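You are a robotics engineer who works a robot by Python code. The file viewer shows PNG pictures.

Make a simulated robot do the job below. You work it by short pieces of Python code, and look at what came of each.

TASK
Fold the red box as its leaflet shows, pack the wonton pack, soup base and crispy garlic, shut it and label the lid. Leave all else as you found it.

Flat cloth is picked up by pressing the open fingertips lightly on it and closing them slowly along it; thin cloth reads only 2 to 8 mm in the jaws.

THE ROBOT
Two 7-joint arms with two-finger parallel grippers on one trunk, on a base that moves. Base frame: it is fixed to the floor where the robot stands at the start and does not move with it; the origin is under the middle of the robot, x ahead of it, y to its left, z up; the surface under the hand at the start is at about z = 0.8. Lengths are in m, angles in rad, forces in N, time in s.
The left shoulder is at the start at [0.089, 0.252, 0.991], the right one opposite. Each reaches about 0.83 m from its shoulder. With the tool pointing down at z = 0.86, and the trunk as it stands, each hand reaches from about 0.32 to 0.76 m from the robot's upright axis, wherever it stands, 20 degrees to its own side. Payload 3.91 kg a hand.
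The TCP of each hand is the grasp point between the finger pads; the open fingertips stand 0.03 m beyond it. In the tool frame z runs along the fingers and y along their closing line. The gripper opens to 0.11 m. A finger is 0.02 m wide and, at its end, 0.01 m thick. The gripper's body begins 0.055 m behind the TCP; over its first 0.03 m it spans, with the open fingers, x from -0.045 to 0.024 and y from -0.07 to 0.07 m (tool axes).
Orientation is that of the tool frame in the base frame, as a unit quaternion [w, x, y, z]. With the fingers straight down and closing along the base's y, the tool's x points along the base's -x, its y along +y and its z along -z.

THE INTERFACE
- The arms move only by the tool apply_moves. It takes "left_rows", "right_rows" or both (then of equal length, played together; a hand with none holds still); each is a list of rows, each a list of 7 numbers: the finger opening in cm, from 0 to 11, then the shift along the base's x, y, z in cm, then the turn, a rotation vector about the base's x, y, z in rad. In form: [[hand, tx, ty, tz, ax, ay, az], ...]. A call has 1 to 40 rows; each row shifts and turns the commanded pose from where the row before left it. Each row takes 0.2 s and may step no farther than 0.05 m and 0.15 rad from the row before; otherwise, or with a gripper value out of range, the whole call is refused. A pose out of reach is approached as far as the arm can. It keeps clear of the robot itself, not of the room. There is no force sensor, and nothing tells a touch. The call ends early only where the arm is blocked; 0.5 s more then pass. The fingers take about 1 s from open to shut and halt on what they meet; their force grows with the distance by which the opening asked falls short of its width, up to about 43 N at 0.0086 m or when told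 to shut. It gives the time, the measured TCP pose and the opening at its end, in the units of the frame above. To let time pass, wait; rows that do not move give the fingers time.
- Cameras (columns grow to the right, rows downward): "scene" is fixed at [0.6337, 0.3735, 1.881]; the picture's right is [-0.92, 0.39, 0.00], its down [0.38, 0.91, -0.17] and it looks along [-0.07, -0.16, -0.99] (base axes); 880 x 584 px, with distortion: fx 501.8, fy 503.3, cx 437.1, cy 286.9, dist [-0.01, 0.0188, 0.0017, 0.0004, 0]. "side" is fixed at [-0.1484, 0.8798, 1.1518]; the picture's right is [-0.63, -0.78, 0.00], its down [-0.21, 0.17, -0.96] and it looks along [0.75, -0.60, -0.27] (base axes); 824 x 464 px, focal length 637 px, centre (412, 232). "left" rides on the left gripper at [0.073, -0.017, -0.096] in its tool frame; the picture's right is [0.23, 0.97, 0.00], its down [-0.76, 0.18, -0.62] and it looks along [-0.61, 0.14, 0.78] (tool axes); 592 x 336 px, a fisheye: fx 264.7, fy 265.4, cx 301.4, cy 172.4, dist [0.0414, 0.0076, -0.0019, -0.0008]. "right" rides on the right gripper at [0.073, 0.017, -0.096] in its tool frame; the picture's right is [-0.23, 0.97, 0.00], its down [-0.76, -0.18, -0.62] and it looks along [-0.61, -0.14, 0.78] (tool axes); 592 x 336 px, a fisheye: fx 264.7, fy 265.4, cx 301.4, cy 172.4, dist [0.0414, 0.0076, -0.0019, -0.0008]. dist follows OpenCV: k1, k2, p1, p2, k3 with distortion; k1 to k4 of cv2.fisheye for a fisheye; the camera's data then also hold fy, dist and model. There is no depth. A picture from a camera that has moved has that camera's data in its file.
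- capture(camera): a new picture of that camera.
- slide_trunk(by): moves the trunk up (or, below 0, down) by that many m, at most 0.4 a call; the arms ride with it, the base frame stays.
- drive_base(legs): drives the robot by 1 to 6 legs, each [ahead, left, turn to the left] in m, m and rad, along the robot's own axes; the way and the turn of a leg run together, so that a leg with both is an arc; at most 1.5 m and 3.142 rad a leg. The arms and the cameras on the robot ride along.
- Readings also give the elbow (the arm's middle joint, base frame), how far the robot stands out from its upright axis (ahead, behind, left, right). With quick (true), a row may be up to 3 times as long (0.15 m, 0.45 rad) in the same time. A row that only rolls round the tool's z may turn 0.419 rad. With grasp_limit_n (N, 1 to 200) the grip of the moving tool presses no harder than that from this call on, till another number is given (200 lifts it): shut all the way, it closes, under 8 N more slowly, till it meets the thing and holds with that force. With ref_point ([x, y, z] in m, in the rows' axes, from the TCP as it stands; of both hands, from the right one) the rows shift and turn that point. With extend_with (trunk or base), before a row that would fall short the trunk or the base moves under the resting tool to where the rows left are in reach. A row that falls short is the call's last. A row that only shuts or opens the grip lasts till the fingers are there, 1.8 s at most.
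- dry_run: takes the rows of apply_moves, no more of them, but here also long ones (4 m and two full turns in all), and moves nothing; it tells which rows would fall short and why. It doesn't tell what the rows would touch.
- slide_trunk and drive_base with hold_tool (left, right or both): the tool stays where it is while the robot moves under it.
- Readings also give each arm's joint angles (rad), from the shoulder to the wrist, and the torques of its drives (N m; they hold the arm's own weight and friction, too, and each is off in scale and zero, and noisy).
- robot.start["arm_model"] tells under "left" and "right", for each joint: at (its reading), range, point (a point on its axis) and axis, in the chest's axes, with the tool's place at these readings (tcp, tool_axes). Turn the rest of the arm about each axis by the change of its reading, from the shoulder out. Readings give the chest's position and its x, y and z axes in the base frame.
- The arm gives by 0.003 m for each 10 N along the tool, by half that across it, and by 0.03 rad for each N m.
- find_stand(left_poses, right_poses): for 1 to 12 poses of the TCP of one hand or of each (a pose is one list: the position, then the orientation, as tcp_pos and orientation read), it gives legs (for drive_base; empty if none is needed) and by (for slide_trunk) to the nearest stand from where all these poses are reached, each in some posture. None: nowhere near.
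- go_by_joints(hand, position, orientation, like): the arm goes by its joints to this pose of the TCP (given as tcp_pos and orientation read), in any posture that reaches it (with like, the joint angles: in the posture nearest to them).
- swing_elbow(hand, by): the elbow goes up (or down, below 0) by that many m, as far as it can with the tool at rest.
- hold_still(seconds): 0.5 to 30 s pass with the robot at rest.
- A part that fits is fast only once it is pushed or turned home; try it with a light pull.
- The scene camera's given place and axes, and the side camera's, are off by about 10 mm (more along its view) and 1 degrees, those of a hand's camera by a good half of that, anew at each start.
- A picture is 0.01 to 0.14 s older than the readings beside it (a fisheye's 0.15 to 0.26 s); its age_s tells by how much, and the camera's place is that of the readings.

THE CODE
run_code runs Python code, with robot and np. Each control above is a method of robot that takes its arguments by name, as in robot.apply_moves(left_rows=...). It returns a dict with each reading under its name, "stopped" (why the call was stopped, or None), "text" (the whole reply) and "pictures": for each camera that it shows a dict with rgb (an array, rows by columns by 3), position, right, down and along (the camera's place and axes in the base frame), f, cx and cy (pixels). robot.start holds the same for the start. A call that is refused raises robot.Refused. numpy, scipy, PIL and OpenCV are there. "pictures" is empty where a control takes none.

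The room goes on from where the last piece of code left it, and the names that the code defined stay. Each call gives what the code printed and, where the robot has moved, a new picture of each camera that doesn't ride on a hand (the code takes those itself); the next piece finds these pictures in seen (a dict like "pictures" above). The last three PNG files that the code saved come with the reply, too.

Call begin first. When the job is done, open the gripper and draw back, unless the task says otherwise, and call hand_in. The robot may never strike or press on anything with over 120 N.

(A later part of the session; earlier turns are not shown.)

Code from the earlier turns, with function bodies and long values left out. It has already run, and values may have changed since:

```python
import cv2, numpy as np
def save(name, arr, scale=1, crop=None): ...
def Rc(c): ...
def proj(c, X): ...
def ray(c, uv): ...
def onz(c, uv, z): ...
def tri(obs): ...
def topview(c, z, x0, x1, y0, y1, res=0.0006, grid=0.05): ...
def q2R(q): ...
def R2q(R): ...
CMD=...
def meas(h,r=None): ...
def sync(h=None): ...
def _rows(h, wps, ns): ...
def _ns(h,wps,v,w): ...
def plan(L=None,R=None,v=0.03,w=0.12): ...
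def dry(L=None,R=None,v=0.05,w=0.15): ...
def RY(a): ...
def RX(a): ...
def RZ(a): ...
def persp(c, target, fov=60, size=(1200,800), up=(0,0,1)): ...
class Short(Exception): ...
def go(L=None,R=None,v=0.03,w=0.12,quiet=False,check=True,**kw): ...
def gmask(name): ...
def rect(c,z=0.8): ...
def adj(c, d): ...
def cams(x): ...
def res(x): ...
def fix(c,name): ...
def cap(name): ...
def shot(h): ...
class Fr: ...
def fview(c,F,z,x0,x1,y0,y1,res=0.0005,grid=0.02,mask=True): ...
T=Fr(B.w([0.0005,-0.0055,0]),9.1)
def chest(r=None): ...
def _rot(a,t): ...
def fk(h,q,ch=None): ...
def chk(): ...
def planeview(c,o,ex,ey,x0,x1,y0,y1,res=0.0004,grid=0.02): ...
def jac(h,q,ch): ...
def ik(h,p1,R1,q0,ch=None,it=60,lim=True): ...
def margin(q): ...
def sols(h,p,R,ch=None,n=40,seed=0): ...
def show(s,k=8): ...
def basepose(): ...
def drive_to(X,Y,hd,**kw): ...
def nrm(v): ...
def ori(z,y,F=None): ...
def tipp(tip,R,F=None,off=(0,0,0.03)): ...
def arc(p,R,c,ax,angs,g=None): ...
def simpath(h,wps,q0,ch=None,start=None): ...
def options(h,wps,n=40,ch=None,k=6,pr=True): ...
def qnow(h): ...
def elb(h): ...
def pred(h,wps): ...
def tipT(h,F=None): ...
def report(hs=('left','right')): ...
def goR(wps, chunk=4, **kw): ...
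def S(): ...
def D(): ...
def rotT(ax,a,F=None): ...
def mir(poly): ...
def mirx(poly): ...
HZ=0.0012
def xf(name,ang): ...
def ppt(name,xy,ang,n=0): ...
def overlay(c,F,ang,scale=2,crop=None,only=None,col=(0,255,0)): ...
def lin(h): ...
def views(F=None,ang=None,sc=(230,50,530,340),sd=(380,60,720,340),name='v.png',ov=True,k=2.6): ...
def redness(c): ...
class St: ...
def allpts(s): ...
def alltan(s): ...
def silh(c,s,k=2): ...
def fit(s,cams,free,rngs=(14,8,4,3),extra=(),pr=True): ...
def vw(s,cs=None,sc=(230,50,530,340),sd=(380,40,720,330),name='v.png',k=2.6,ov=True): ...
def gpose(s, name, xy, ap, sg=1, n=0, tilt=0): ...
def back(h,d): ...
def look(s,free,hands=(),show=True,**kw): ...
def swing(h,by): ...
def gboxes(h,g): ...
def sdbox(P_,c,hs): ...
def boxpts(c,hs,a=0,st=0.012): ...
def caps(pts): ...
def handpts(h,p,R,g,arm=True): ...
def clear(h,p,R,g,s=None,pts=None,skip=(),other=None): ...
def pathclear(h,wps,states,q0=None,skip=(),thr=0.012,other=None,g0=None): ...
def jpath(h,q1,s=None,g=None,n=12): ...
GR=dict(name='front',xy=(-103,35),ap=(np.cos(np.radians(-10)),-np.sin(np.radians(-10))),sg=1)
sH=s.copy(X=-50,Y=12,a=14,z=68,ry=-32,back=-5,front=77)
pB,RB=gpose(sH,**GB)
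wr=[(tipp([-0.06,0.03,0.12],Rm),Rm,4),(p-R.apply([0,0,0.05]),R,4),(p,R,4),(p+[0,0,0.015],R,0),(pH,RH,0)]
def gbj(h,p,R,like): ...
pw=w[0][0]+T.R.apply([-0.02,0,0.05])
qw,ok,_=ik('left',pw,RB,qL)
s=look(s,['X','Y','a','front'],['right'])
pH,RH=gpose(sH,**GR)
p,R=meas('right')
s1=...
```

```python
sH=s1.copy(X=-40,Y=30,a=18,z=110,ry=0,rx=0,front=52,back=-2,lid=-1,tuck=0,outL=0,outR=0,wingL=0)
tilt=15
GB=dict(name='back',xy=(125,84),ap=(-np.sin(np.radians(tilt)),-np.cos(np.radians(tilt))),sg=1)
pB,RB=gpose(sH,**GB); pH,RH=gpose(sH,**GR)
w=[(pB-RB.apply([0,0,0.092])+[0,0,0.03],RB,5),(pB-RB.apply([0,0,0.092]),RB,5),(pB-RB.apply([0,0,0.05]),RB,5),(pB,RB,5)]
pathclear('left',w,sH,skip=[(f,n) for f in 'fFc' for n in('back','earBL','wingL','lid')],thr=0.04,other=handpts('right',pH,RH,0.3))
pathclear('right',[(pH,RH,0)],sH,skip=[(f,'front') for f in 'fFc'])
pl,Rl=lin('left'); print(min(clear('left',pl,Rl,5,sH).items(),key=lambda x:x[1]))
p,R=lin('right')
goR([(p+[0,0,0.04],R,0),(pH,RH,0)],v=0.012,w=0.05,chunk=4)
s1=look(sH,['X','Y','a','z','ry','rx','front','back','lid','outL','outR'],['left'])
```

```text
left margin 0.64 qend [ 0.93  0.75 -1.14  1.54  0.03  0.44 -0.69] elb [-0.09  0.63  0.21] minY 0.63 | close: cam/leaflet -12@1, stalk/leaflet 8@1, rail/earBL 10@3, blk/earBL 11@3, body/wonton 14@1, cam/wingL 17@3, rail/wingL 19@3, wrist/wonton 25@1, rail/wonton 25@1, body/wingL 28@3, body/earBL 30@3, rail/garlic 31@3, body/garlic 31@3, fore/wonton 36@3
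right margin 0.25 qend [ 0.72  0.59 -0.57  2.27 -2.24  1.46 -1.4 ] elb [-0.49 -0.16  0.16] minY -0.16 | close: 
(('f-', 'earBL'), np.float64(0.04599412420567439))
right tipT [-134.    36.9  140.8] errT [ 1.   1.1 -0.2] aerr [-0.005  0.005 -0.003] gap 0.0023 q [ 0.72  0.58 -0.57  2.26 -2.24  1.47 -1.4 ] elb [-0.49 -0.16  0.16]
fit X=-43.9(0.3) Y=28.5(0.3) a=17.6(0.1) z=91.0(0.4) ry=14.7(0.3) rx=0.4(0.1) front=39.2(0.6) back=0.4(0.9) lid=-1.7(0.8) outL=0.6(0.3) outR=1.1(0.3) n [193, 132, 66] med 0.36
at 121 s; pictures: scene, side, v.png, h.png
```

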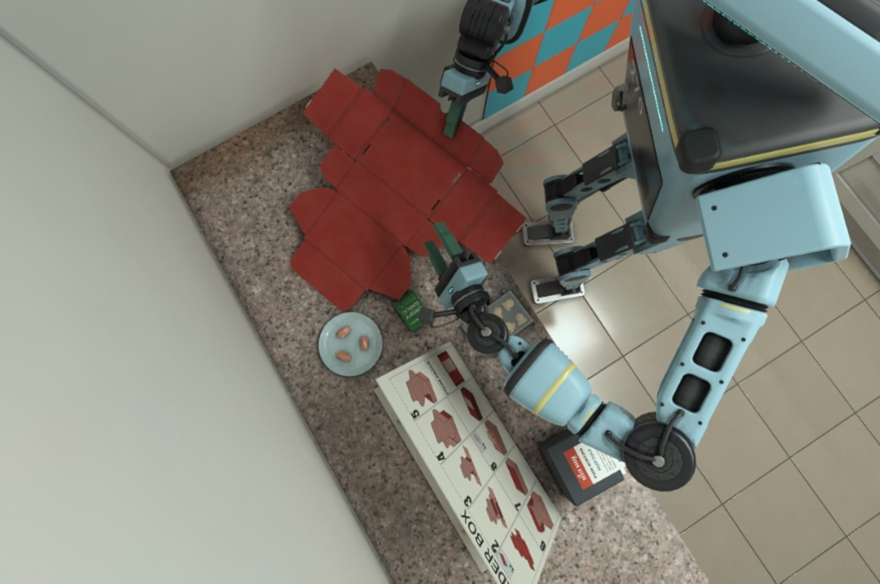

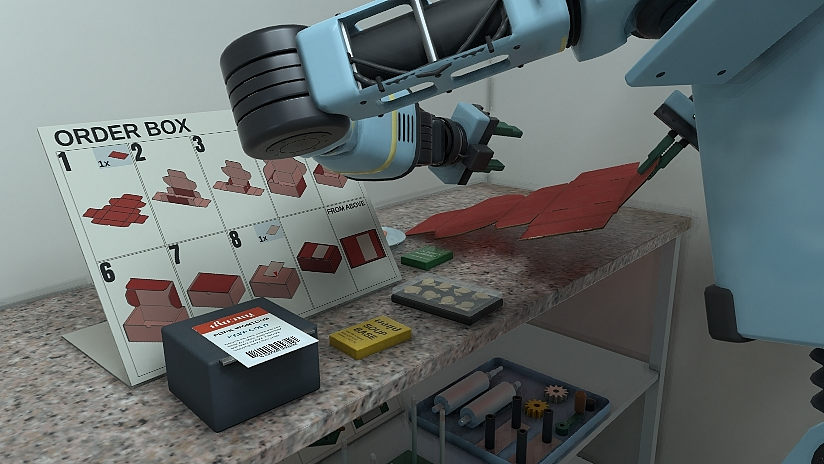

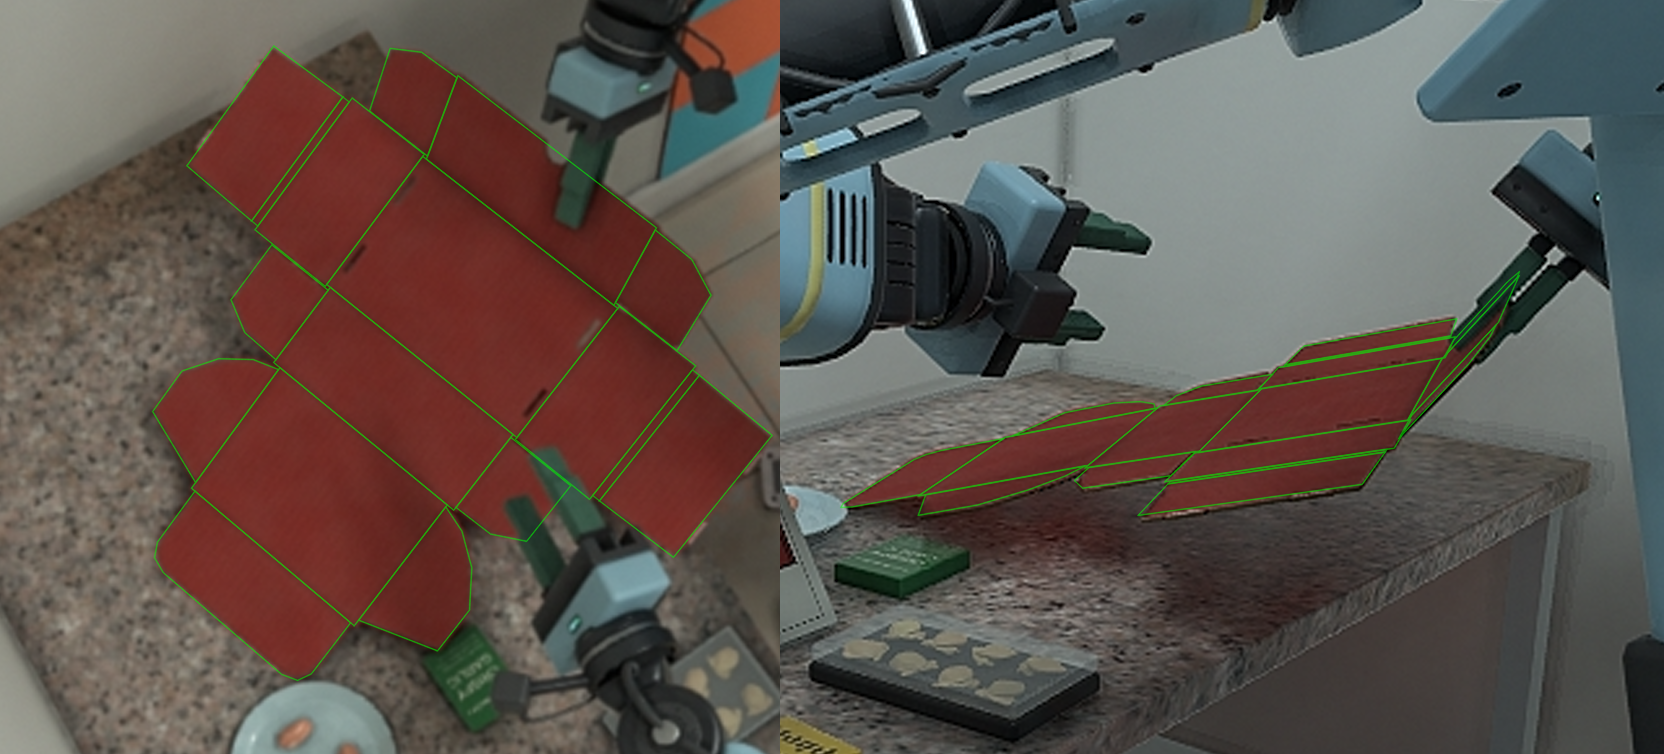

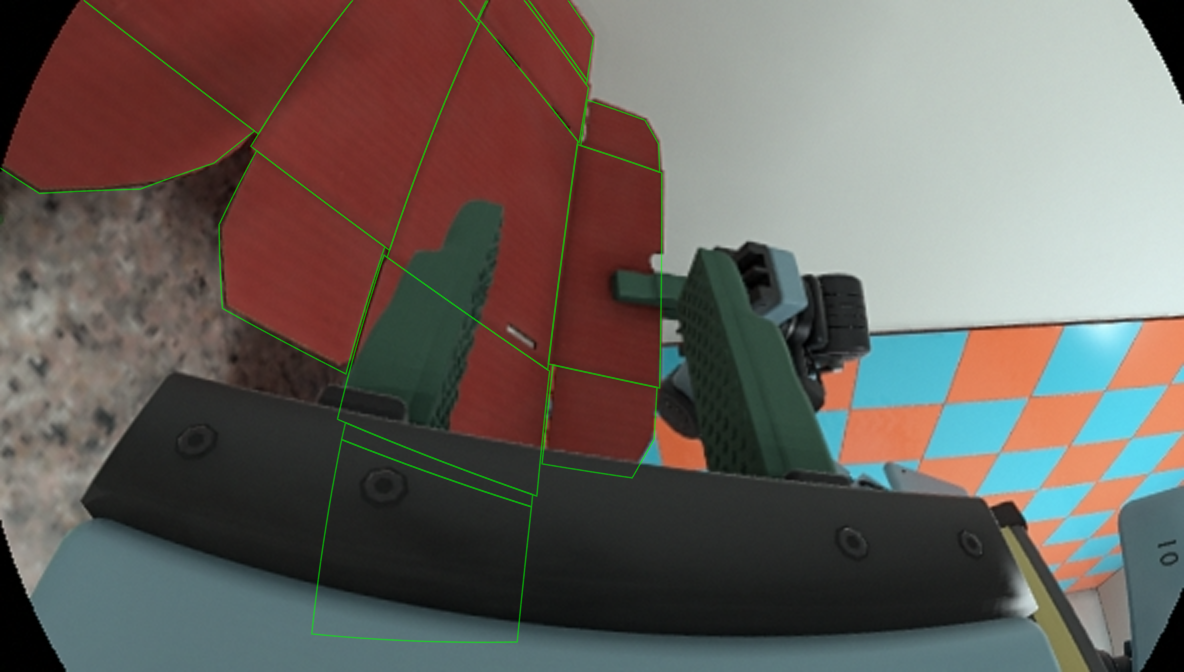

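```python
def apd(t): return (-np.sin(np.radians(t)),-np.cos(np.radians(t)))
def pivot_front(s_,slope):
    # same front wall pose, base at another slope
    d=s_.d; o=s_.copy(ry=slope,front=d['front']+d['ry']-slope)
    e=T.R.inv().apply(s_.pt('base',(-65,0))-o.pt('base',(-65,0)))*1000
    return o.copy(X=d['X']+e[0],Y=d['Y']+e[1],z=d['z']+e[2])
sA=s1.copy(X=-85,Y=5,a=16,z=100,ry=16,rx=0,front=42,back=0,lid=0,outL=0,outR=0)
def insertion(sA):
    W=[];S_=[]
    pI,RI=gpose(sA,'back',(125,86),apd(4),n=-14,tilt=20)
    for d,up in((0.095,0.04),(0.095,0),(0.05,0),(0,0)): W.append((pI-RI.apply([0,0,d])+[0,0,up],RI,6.5)); S_.append(sA)
    for k in (0.25,0.5,0.75,1):
        sk=pivot_front(sA,sA.d['ry']+(-8-sA.d['ry'])*k)
        pk,Rk=gpose(sk,'back',(125,86-2*k),apd(4+11*k),n=20*min(1,k*2)*(1-k*0.0)*0.5-14*(1-k),tilt=20*(1-k)); W.append((pk,Rk,6.5-4*k)); S_.append(sk)
    return W,S_
W,S_=insertion(sA)
pH,RH=gpose(sA,**GR)
cp,cR=chest()
pathclear('left',W,S_,skip=[(f,n) for f in 'fFc' for n in('back','earBL')],thr=0.03,other=handpts('right',pH,RH,0.3))
pathclear('right',[(pH,RH,0)],sA,skip=[(f,'front') for f in 'fFc'])
Pp=T.l(allpts(sA)); print('blank min Y %.3f minz %.3f maxX %.3f'%(Pp[:,1].min(),Pp[:,2].min(),Pp[:,0].max()))
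```

```text
left margin 0.46 qend [ 0.96  0.77 -1.13  1.77 -0.3   0.23 -0.51] elb [-0.09  0.63  0.22] minY 0.61 | close: f-/lid 6@7, f-/wingL 8@7, F-/wingL 8@7, rail/earBL 9@3, blk/earBL 11@7, cam/garlic 11@3, f-/table 12@3, rail/table 14@3, cam/wingL 17@7, F-/table 17@3, blk/outL 18@3, F-/lid 19@7, rail/wingL 19@7, f+/lid 19@3
right margin 0.16 qend [ 0.72  0.66 -0.51  2.35 -2.15  1.59 -1.31] elb [-0.51 -0.18  0.18] minY -0.18 | close: 
blank min Y -0.262 minz 0.007 maxX 0.250
at 121 s; pictures: none, as the robot has not moved
```

```python
swing('right',-0.02)
goR([(pH,RH,0)],v=0.012,w=0.05,chunk=3)
FR=['X','Y','a','z','ry','rx','front','back','lid']
sA=look(sA,FR,['left'],show=False)
W,S_=insertion(sA)
pathclear('left',W,S_,skip=[(f,n) for f in 'fFc' for n in('back','earBL')],thr=0.02)
go(L=W[:2],v=0.02,w=0.1)
sA=look(sA,FR,['left'])
```

```text
right tipT [-133.1   36.1  140.8] errT [ 1.9  0.3 -0.2] aerr [-0.005  0.005 -0.003] gap 0.0023 q [ 0.66  0.49 -0.49  2.26 -2.28  1.55 -1.46] elb [-0.49 -0.13  0.14]
right tipT [-173.2   15.3  151.8] errT [ 0.8 -0.6  0.6] aerr [-0.005  0.007  0.003] gap 0.0023 q [ 0.67  0.56 -0.43  2.35 -2.19  1.68 -1.38] elb [-0.5  -0.15  0.16]
fit X=-86.2(0.3) Y=4.3(0.3) a=15.9(0.1) z=97.8(0.3) ry=16.2(0.3) rx=0.2(0.1) front=43.2(0.6) back=-0.7(0.7) lid=0.2(0.6) n [202, 130, 83] med 0.54
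left margin 0.47 qend [ 0.96  0.77 -1.13  1.76 -0.29  0.23 -0.51] elb [-0.09  0.63  0.22] minY 0.61 | close: f-/lid 6@7, f-/wingL 8@7, F-/wingL 8@7, rail/earBL 9@3, f-/table 9@3, cam/garlic 9@3, blk/earBL 11@7, rail/table 11@3, F-/table 14@3, cam/wingL 17@7, blk/outL 18@3, F-/lid 19@7, body/table 19@3, rail/wingL 19@7
left tipT [ -7.7 209.4  80.1] errT [-0.1  0.8  0.2] aerr [-0.    -0.004 -0.008] gap 0.0645 q [ 1.01  1.02 -1.37  1.94 -0.08  0.05 -0.26] elb [-0.09  0.69  0.26]
fit X=-85.8(0.2) Y=4.7(0.3) a=15.8(0.1) z=98.1(0.3) ry=16.7(0.2) rx=0.1(0.1) front=41.9(0.6) back=0.0(0.6) lid=-1.6(0.7) n [202, 81, 89] med 0.34
at 127 s; pictures: scene, side, v.png, h.png
```

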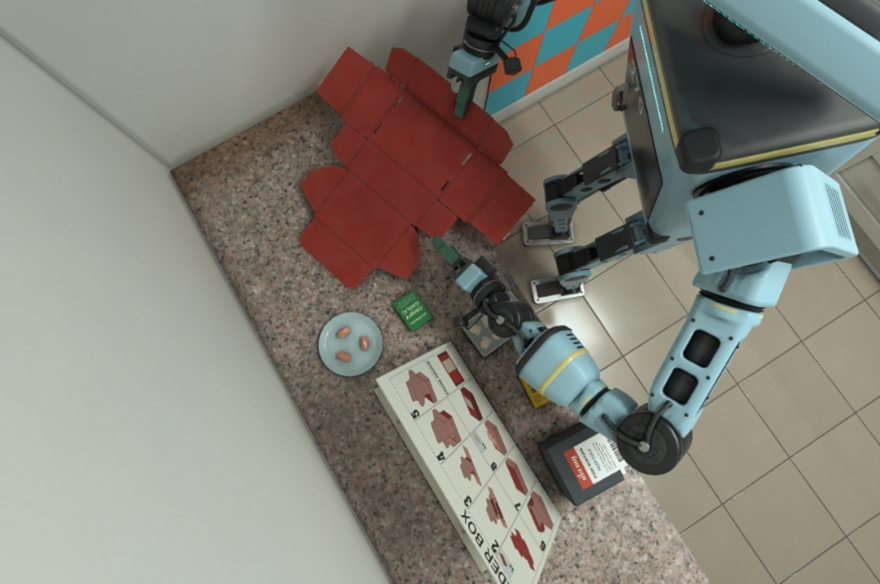

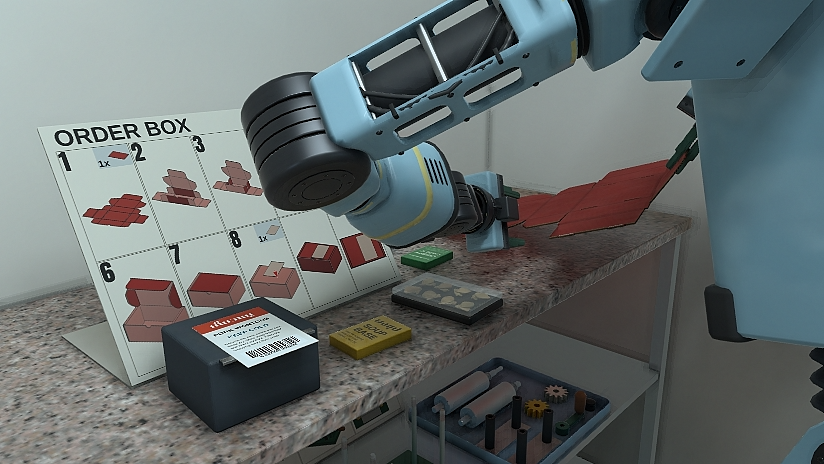

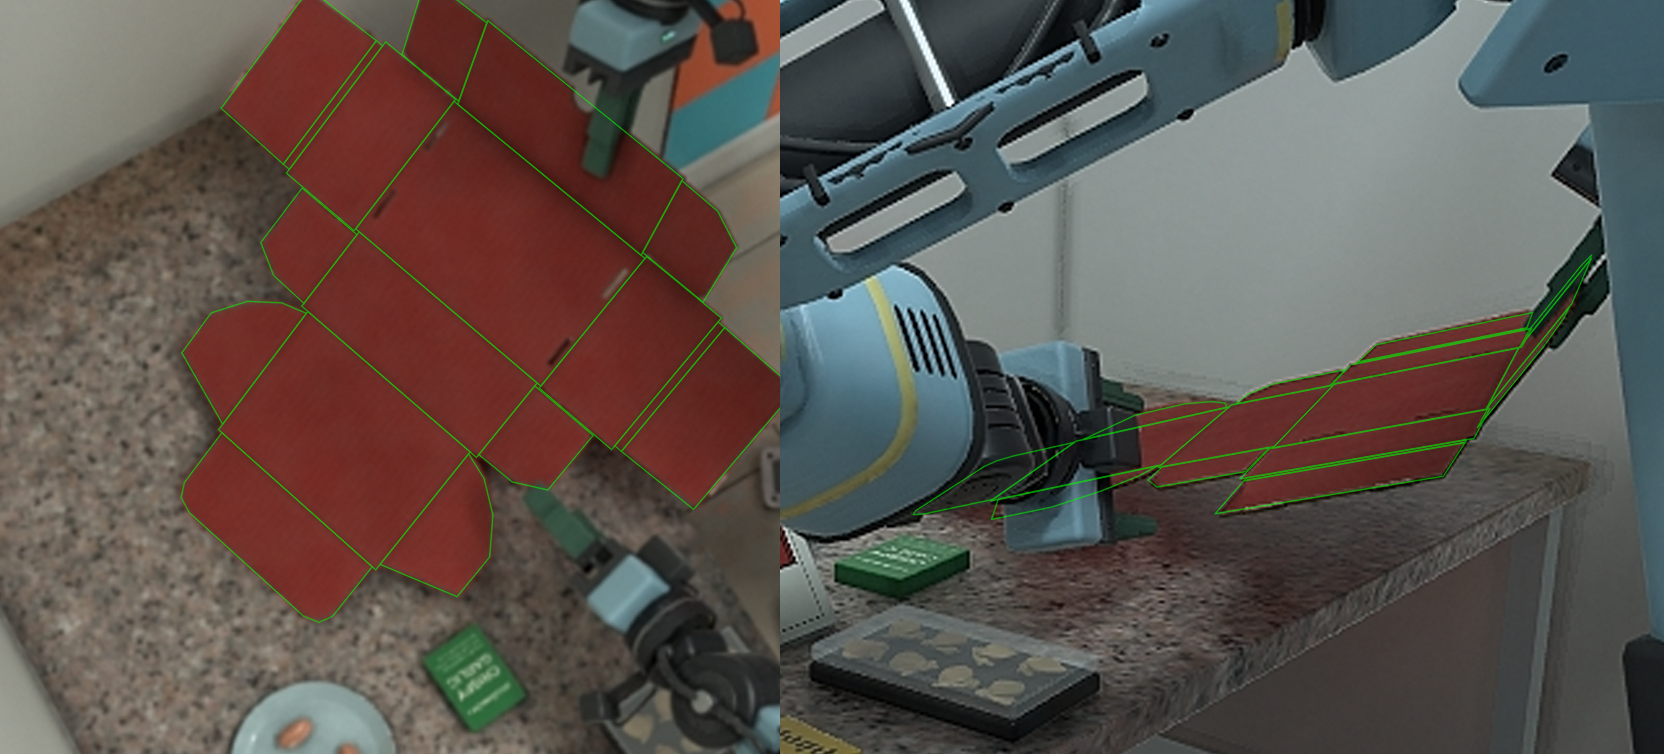

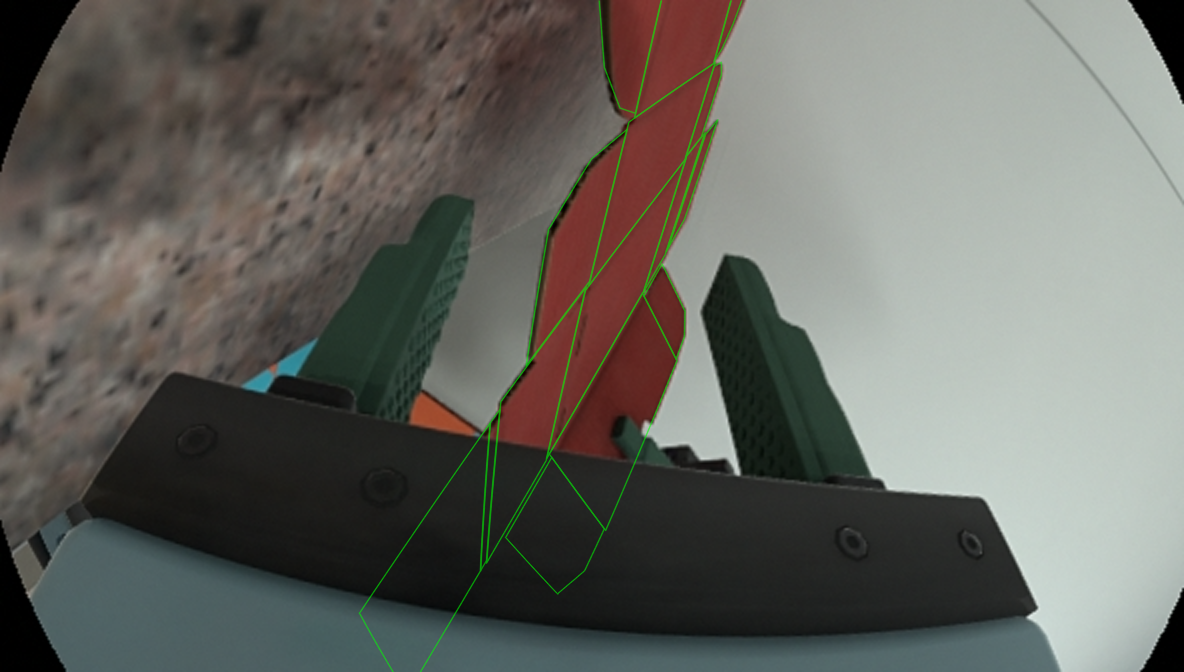

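```python
W,S_=insertion(sA)
W[2]=(W[2][0]+[0,0,0.005],)+W[2][1:]; W[3]=(W[3][0]+[0,0,0.007],)+W[3][1:]
go(L=W[2:4],v=0.012,w=0.06)
go(L=W[4:],v=0.008,w=0.04)
sB=look(S_[-1],FR+['earBL'],['left'])
```

```text
left tipT [  3.3 120.7  56.5] errT [ 0.9  1.6 -0.6] aerr [ 0.001 -0.002 -0.003] gap 0.0645 q [ 1.1   0.75 -1.45  1.73 -0.07 -0.02 -0.25] elb [-0.07  0.61  0.24]
left tipT [ 11.7 119.3 153.5] errT [ 0.2 -0.2 -1.1] aerr [-0.001  0.004  0.003] gap 0.0249 q [ 0.96  0.77 -1.13  1.77 -0.29  0.23 -0.52] elb [-0.09  0.63  0.22]
fit X=-83.5(0.2) Y=5.2(0.3) a=15.5(0.1) z=125.2(0.2) ry=-7.5(0.1) rx=0.0(0.1) front=66.6(0.5) back=-0.6(0.3) lid=0.3(0.6) earBL=3.8(0.9) n [199, 88, 231] med 0.28
at 134 s; pictures: scene, side, v.png, h.png
```

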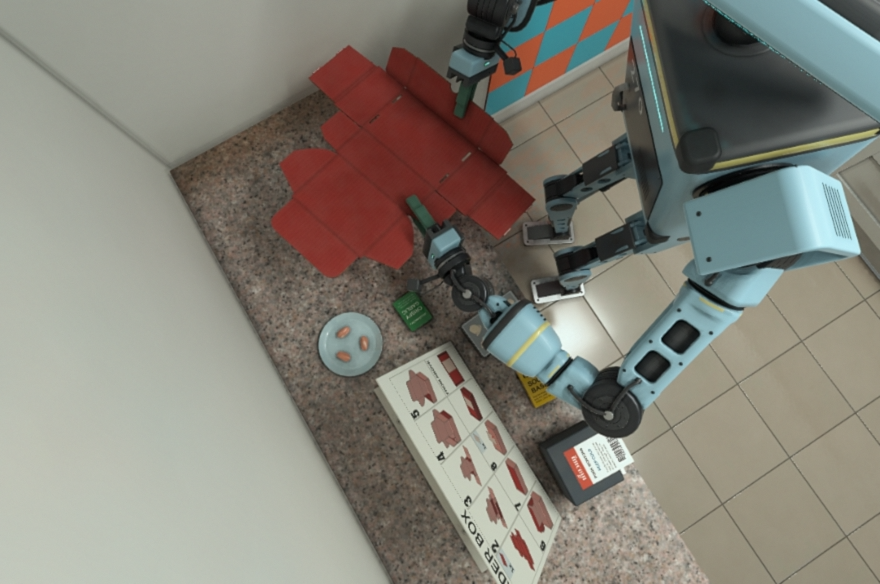

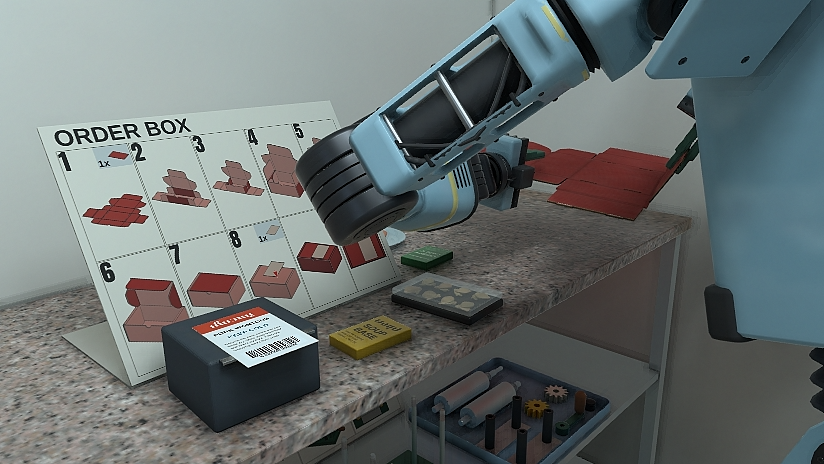

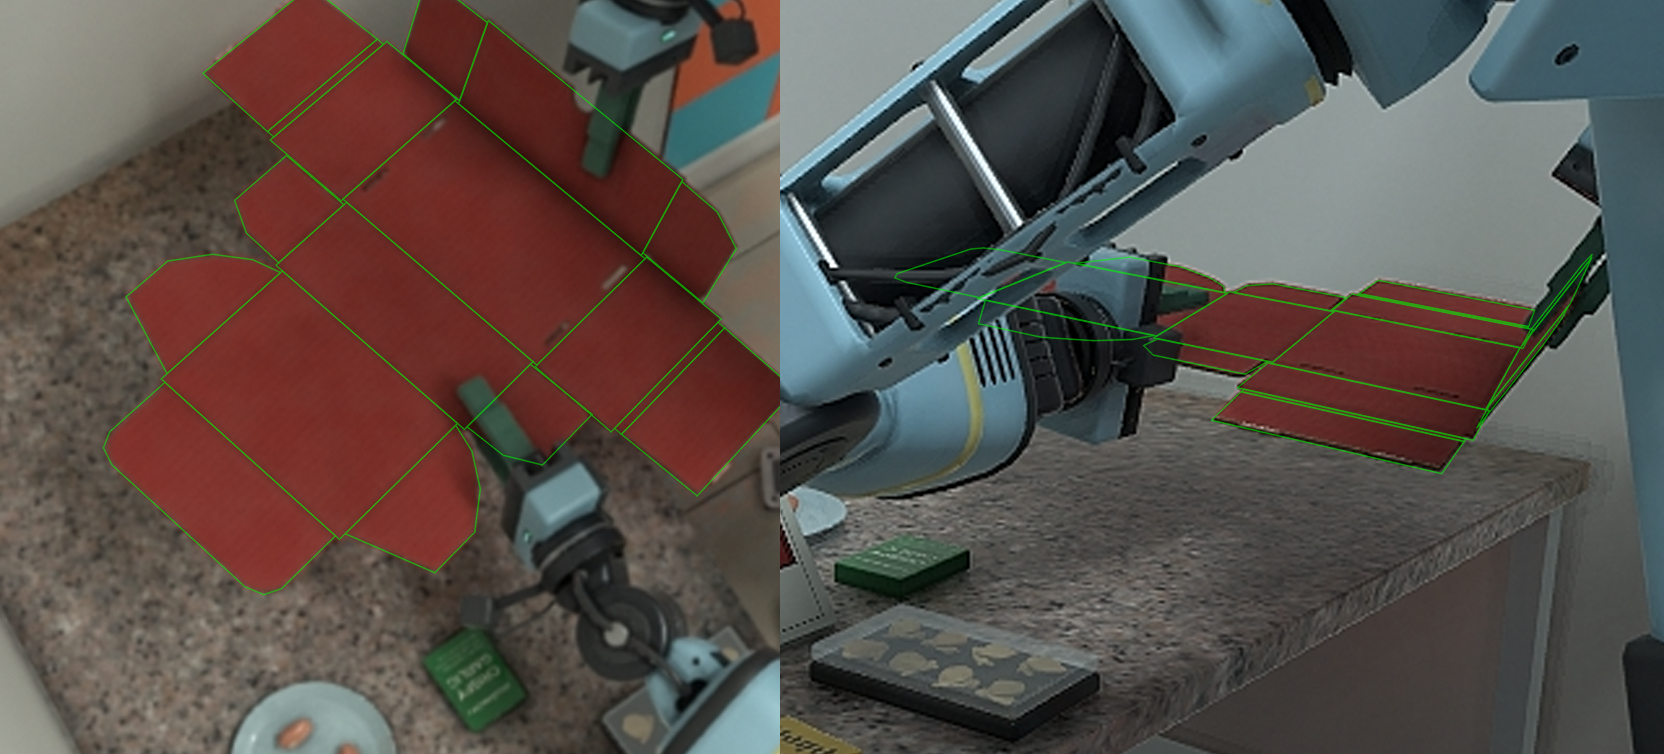

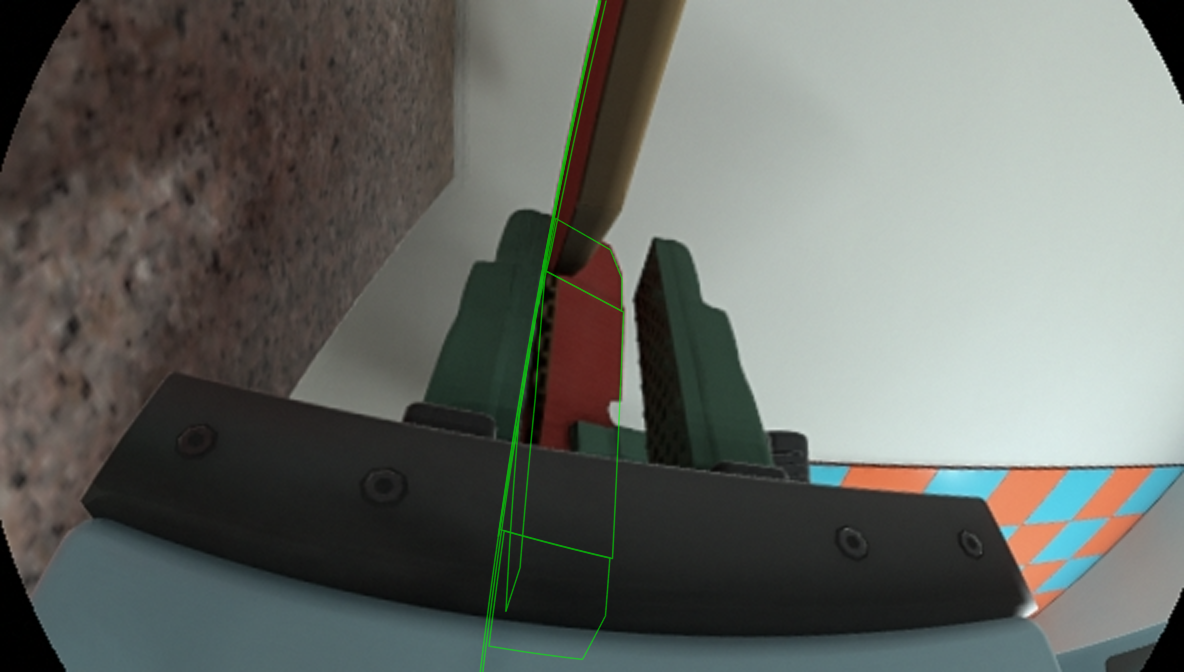

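```python
GB=dict(name='back',xy=(125,82),ap=apd(15),sg=1)
sB=sB.copy(earBL=0,back=0,lid=0,rx=0)
pB,RB=gpose(sB,**GB)
go(L=[(pB+(CMD['left']['p']-pB)*0.5,RB,1.2),(pB,RB,0.0),(None,None,0)],v=0.003,w=0.03)
go(R=[(None,None,7)])
sC=look(sB.copy(front=75),FR,['left'],show=False)
def fstate(Xf,Y,a,slope,theta,dz=1.5):
    o=s.copy(X=0,Y=0,z=0,a=a,ry=-slope,rx=0,back=theta-slope,front=sC.d['front'])
    e=np.array([Xf,Y,dz+HZ*1000])-T.l(o.pt('base',(-65,0)))*1000
    return o.copy(X=e[0],Y=e[1],z=e[2])
sts=[fstate(-115,15,14,10,10,85),fstate(-100,25,10,22,22,50),fstate(-85,30,4,35,35,12),fstate(-80,30,2,42,42,1.5),fstate(-80,30,2,35,52),fstate(-80,30,2,22,64),fstate(-80,30,2,10,75),fstate(-80,30,2,0,85)]+[fstate(-80,30,2,0,t) for t in (95,105,115,122,127)]
WB=[gpose(x,**GB)+(0,) for x in sts]
pathclear('left',WB,sts,skip=[(f,n) for f in 'fFc' for n in('back','earBL','lid','wingL')],thr=0.025)
pr_,Rr=lin('right')
for i,x in enumerate(sts): 
    k,d=min(clear('right',pr_,Rr,7,x,fk('right',qnow('right'))[2]).items(),key=lambda x:x[1]); print(i,k,round(d*1000),end='; ')
```

```text
left tipT [ 13.5 117.1 143. ] errT [-0.1 -0.3  0.1] aerr [-0.006  0.002 -0.007] gap 0.0025 q [ 0.94  0.74 -1.11  1.71 -0.29  0.28 -0.53] elb [-0.09  0.62  0.21]
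right tipT [-171.6   16.   151.3] errT [2.3 0.2 0.1] aerr [-0.006  0.004 -0.001] gap 0.0702 q [ 0.67  0.56 -0.44  2.35 -2.2   1.69 -1.37] elb [-0.5  -0.15  0.16]
fit X=-82.7(0.2) Y=2.8(0.3) a=15.6(0.1) z=122.3(0.3) ry=-9.5(0.3) rx=0.3(0.1) front=62.0(0.5) back=-2.9(0.7) lid=0.9(0.9) n [196, 108, 49] med 0.43
left margin 0.84 qend [ 0.81  0.66 -1.11  1.68 -1.26  0.03 -1.8 ] elb [-0.12  0.61  0.18] minY 0.59 | close: rail/earBL 8@6, blk/earBL 9@6, rail/outL 10@12, rail/topL 12@12, rail/table 12@12, body/topL 13@12, body/inL 13@12, rail/inL 14@12, body/table 15@12, cam/wingL 15@12, body/outL 15@12, rail/wingL 17@0, fore/wonton 18@12, blk/outL 20@12
0 ('f+', 'front') 31; 1 ('f-', 'front') 53; 2 ('elbow', 'wall') 74; 3 ('elbow', 'wall') 74; 4 ('elbow', 'wall') 74; 5 ('elbow', 'wall') 74; 6 ('elbow', 'wall') 74; 7 ('elbow', 'wall') 74; 8 ('elbow', 'wall') 74; 9 ('elbow', 'wall') 74; 10 ('elbow', 'wall') 74; 11 ('rail', 'tuck') 58; 12 ('F+', 'tuck') 35;
at 137 s; pictures: scene, side
```

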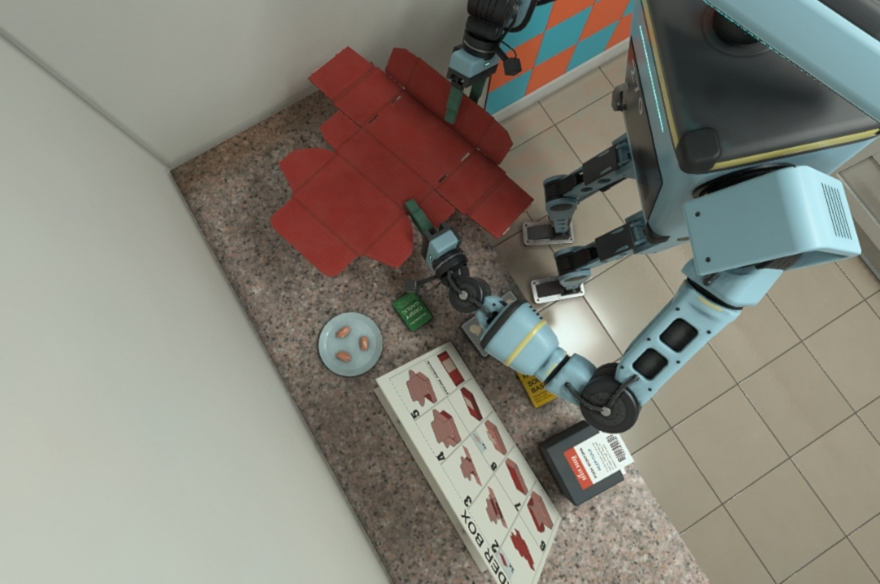

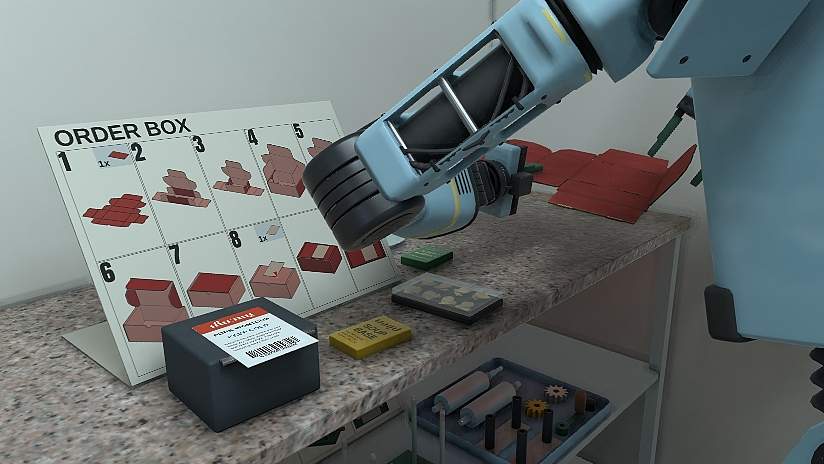

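```python
go(L=WB[:4],v=0.015,w=0.07)
sC=look(sts[3],FR,[],show=False)
go(L=WB[4:8],v=0.012,w=0.06)
sC=look(sts[7],FR,['left'])
```

```text
left tipT [ 60.3 117.  129.3] errT [ 2.   0.1 -0.5] aerr [0.003 0.003 0.001] gap 0.0025 q [ 1.13  0.69 -1.18  1.44 -0.58  0.59 -0.77] elb [-0.06  0.59  0.24]
fit X=-31.4(0.2) Y=28.9(0.3) a=2.1(0.1) z=44.2(0.3) ry=-42.9(0.3) rx=0.1(0.1) front=61.7(0.5) back=-2.0(0.7) lid=0.7(0.7) n [190, 135] med 0.31
left tipT [ 54.1 118.   62.2] errT [ 1.9  1.3 -0.2] aerr [0.001 0.01  0.002] gap 0.0025 q [ 0.96  0.65 -1.1   1.48 -0.87  0.38 -1.37] elb [-0.08  0.6   0.2 ]
fit X=-15.8(0.2) Y=29.7(0.4) a=2.1(0.1) z=0.7(0.3) ry=-1.0(0.2) rx=-0.0(0.1) front=59.5(0.4) back=83.8(0.3) lid=-1.1(0.3) n [352, 182, 63] med 0.34
at 144 s; pictures: scene, side, v.png, h.png
```

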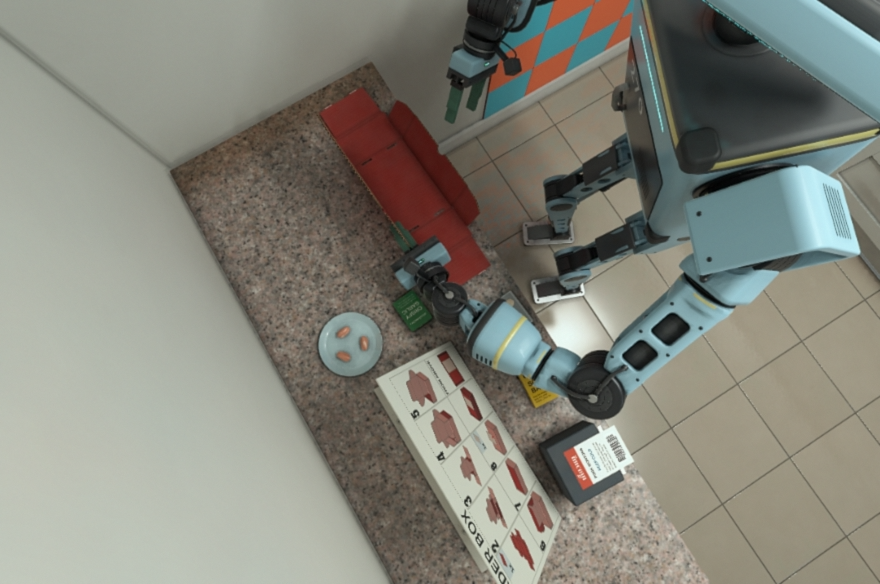

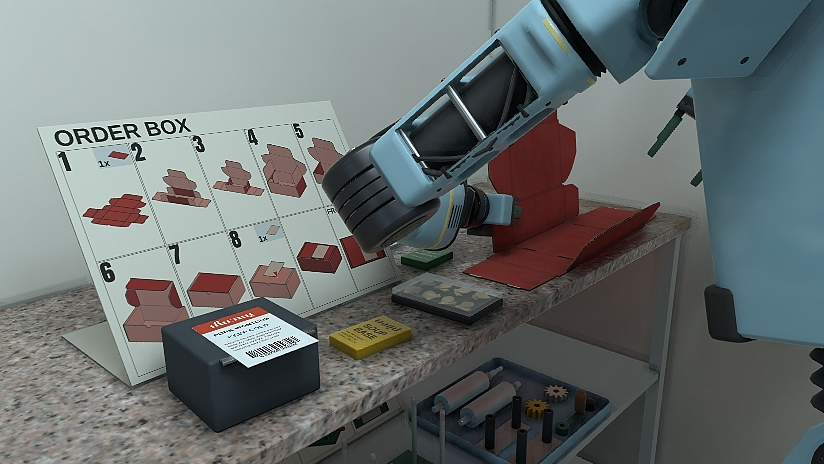

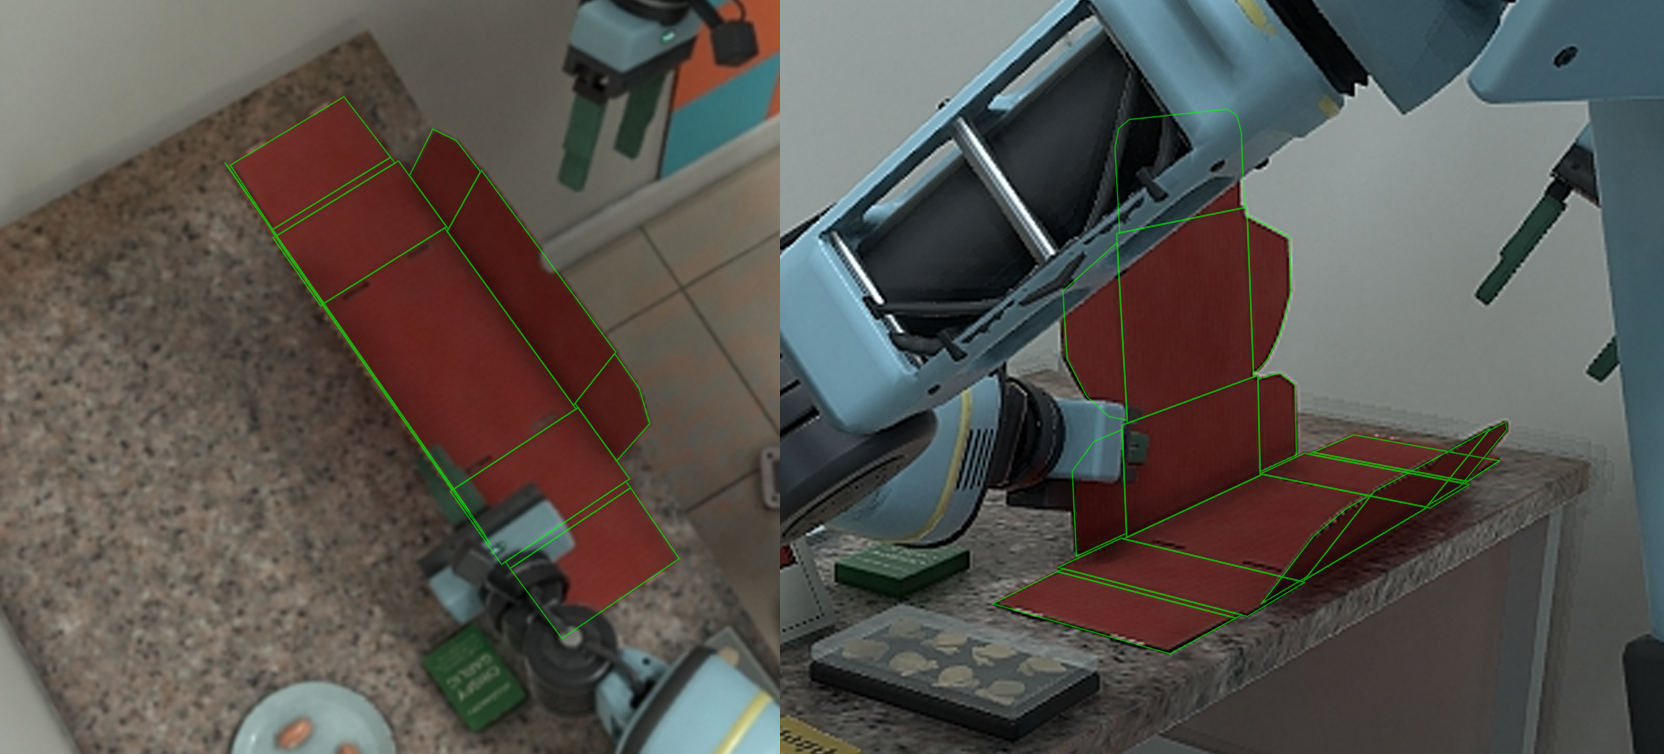

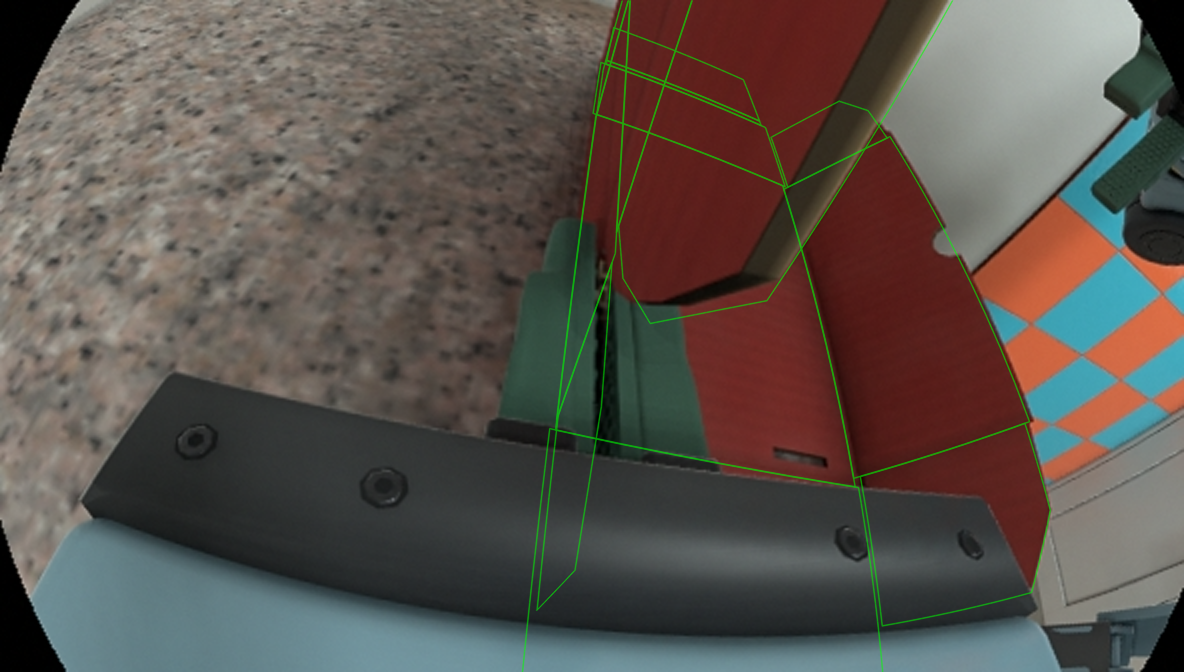

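```python
go(L=WB[8:],v=0.012,w=0.06)
sD=look(sts[-1],FR,[],show=False)
go(L=[gpose(fstate(-80,30,2,0,t),**GB)+(0,) for t in (120,110,100,93,87)],v=0.012,w=0.06)
go(L=[(None,None,3.5)])
s=look(fstate(-80,30,2,0,87,0),['X','Y','a','front','back','lid'],['left'])
```

```text
left tipT [ 11.7 117.2  50.9] errT [0.8 1.9 0.4] aerr [0.004 0.001 0.   ] gap 0.0025 q [ 0.82  0.67 -1.13  1.68 -1.28  0.02 -1.76] elb [-0.11  0.61  0.18]
fit X=-17.7(0.2) Y=29.8(0.4) a=1.6(0.1) z=-2.2(0.3) ry=-0.1(0.3) rx=-0.3(0.1) front=58.2(0.5) back=125.9(0.4) lid=-0.3(0.7) n [157, 203] med 0.32
left tipT [ 49.9 115.5  63.6] errT [-0.2 -1.1  1.1] aerr [ 0.005  0.003 -0.003] gap 0.0025 q [ 0.97  0.66 -1.12  1.5  -0.87  0.35 -1.4 ] elb [-0.09  0.6   0.21]
left tipT [ 49.6 116.   63.6] errT [-0.5 -0.6  0.9] aerr [-0.004  0.006 -0.002] gap 0.0352 q [ 0.96  0.65 -1.1   1.5  -0.86  0.36 -1.41] elb [-0.09  0.6   0.2 ]
fit X=-15.4(0.2) Y=29.8(0.4) a=1.8(0.1) front=57.0(0.3) back=87.2(0.6) lid=-2.4(0.9) n [172, 184, 101] med 0.6
at 152 s; pictures: scene, side, v.png, h.png
```

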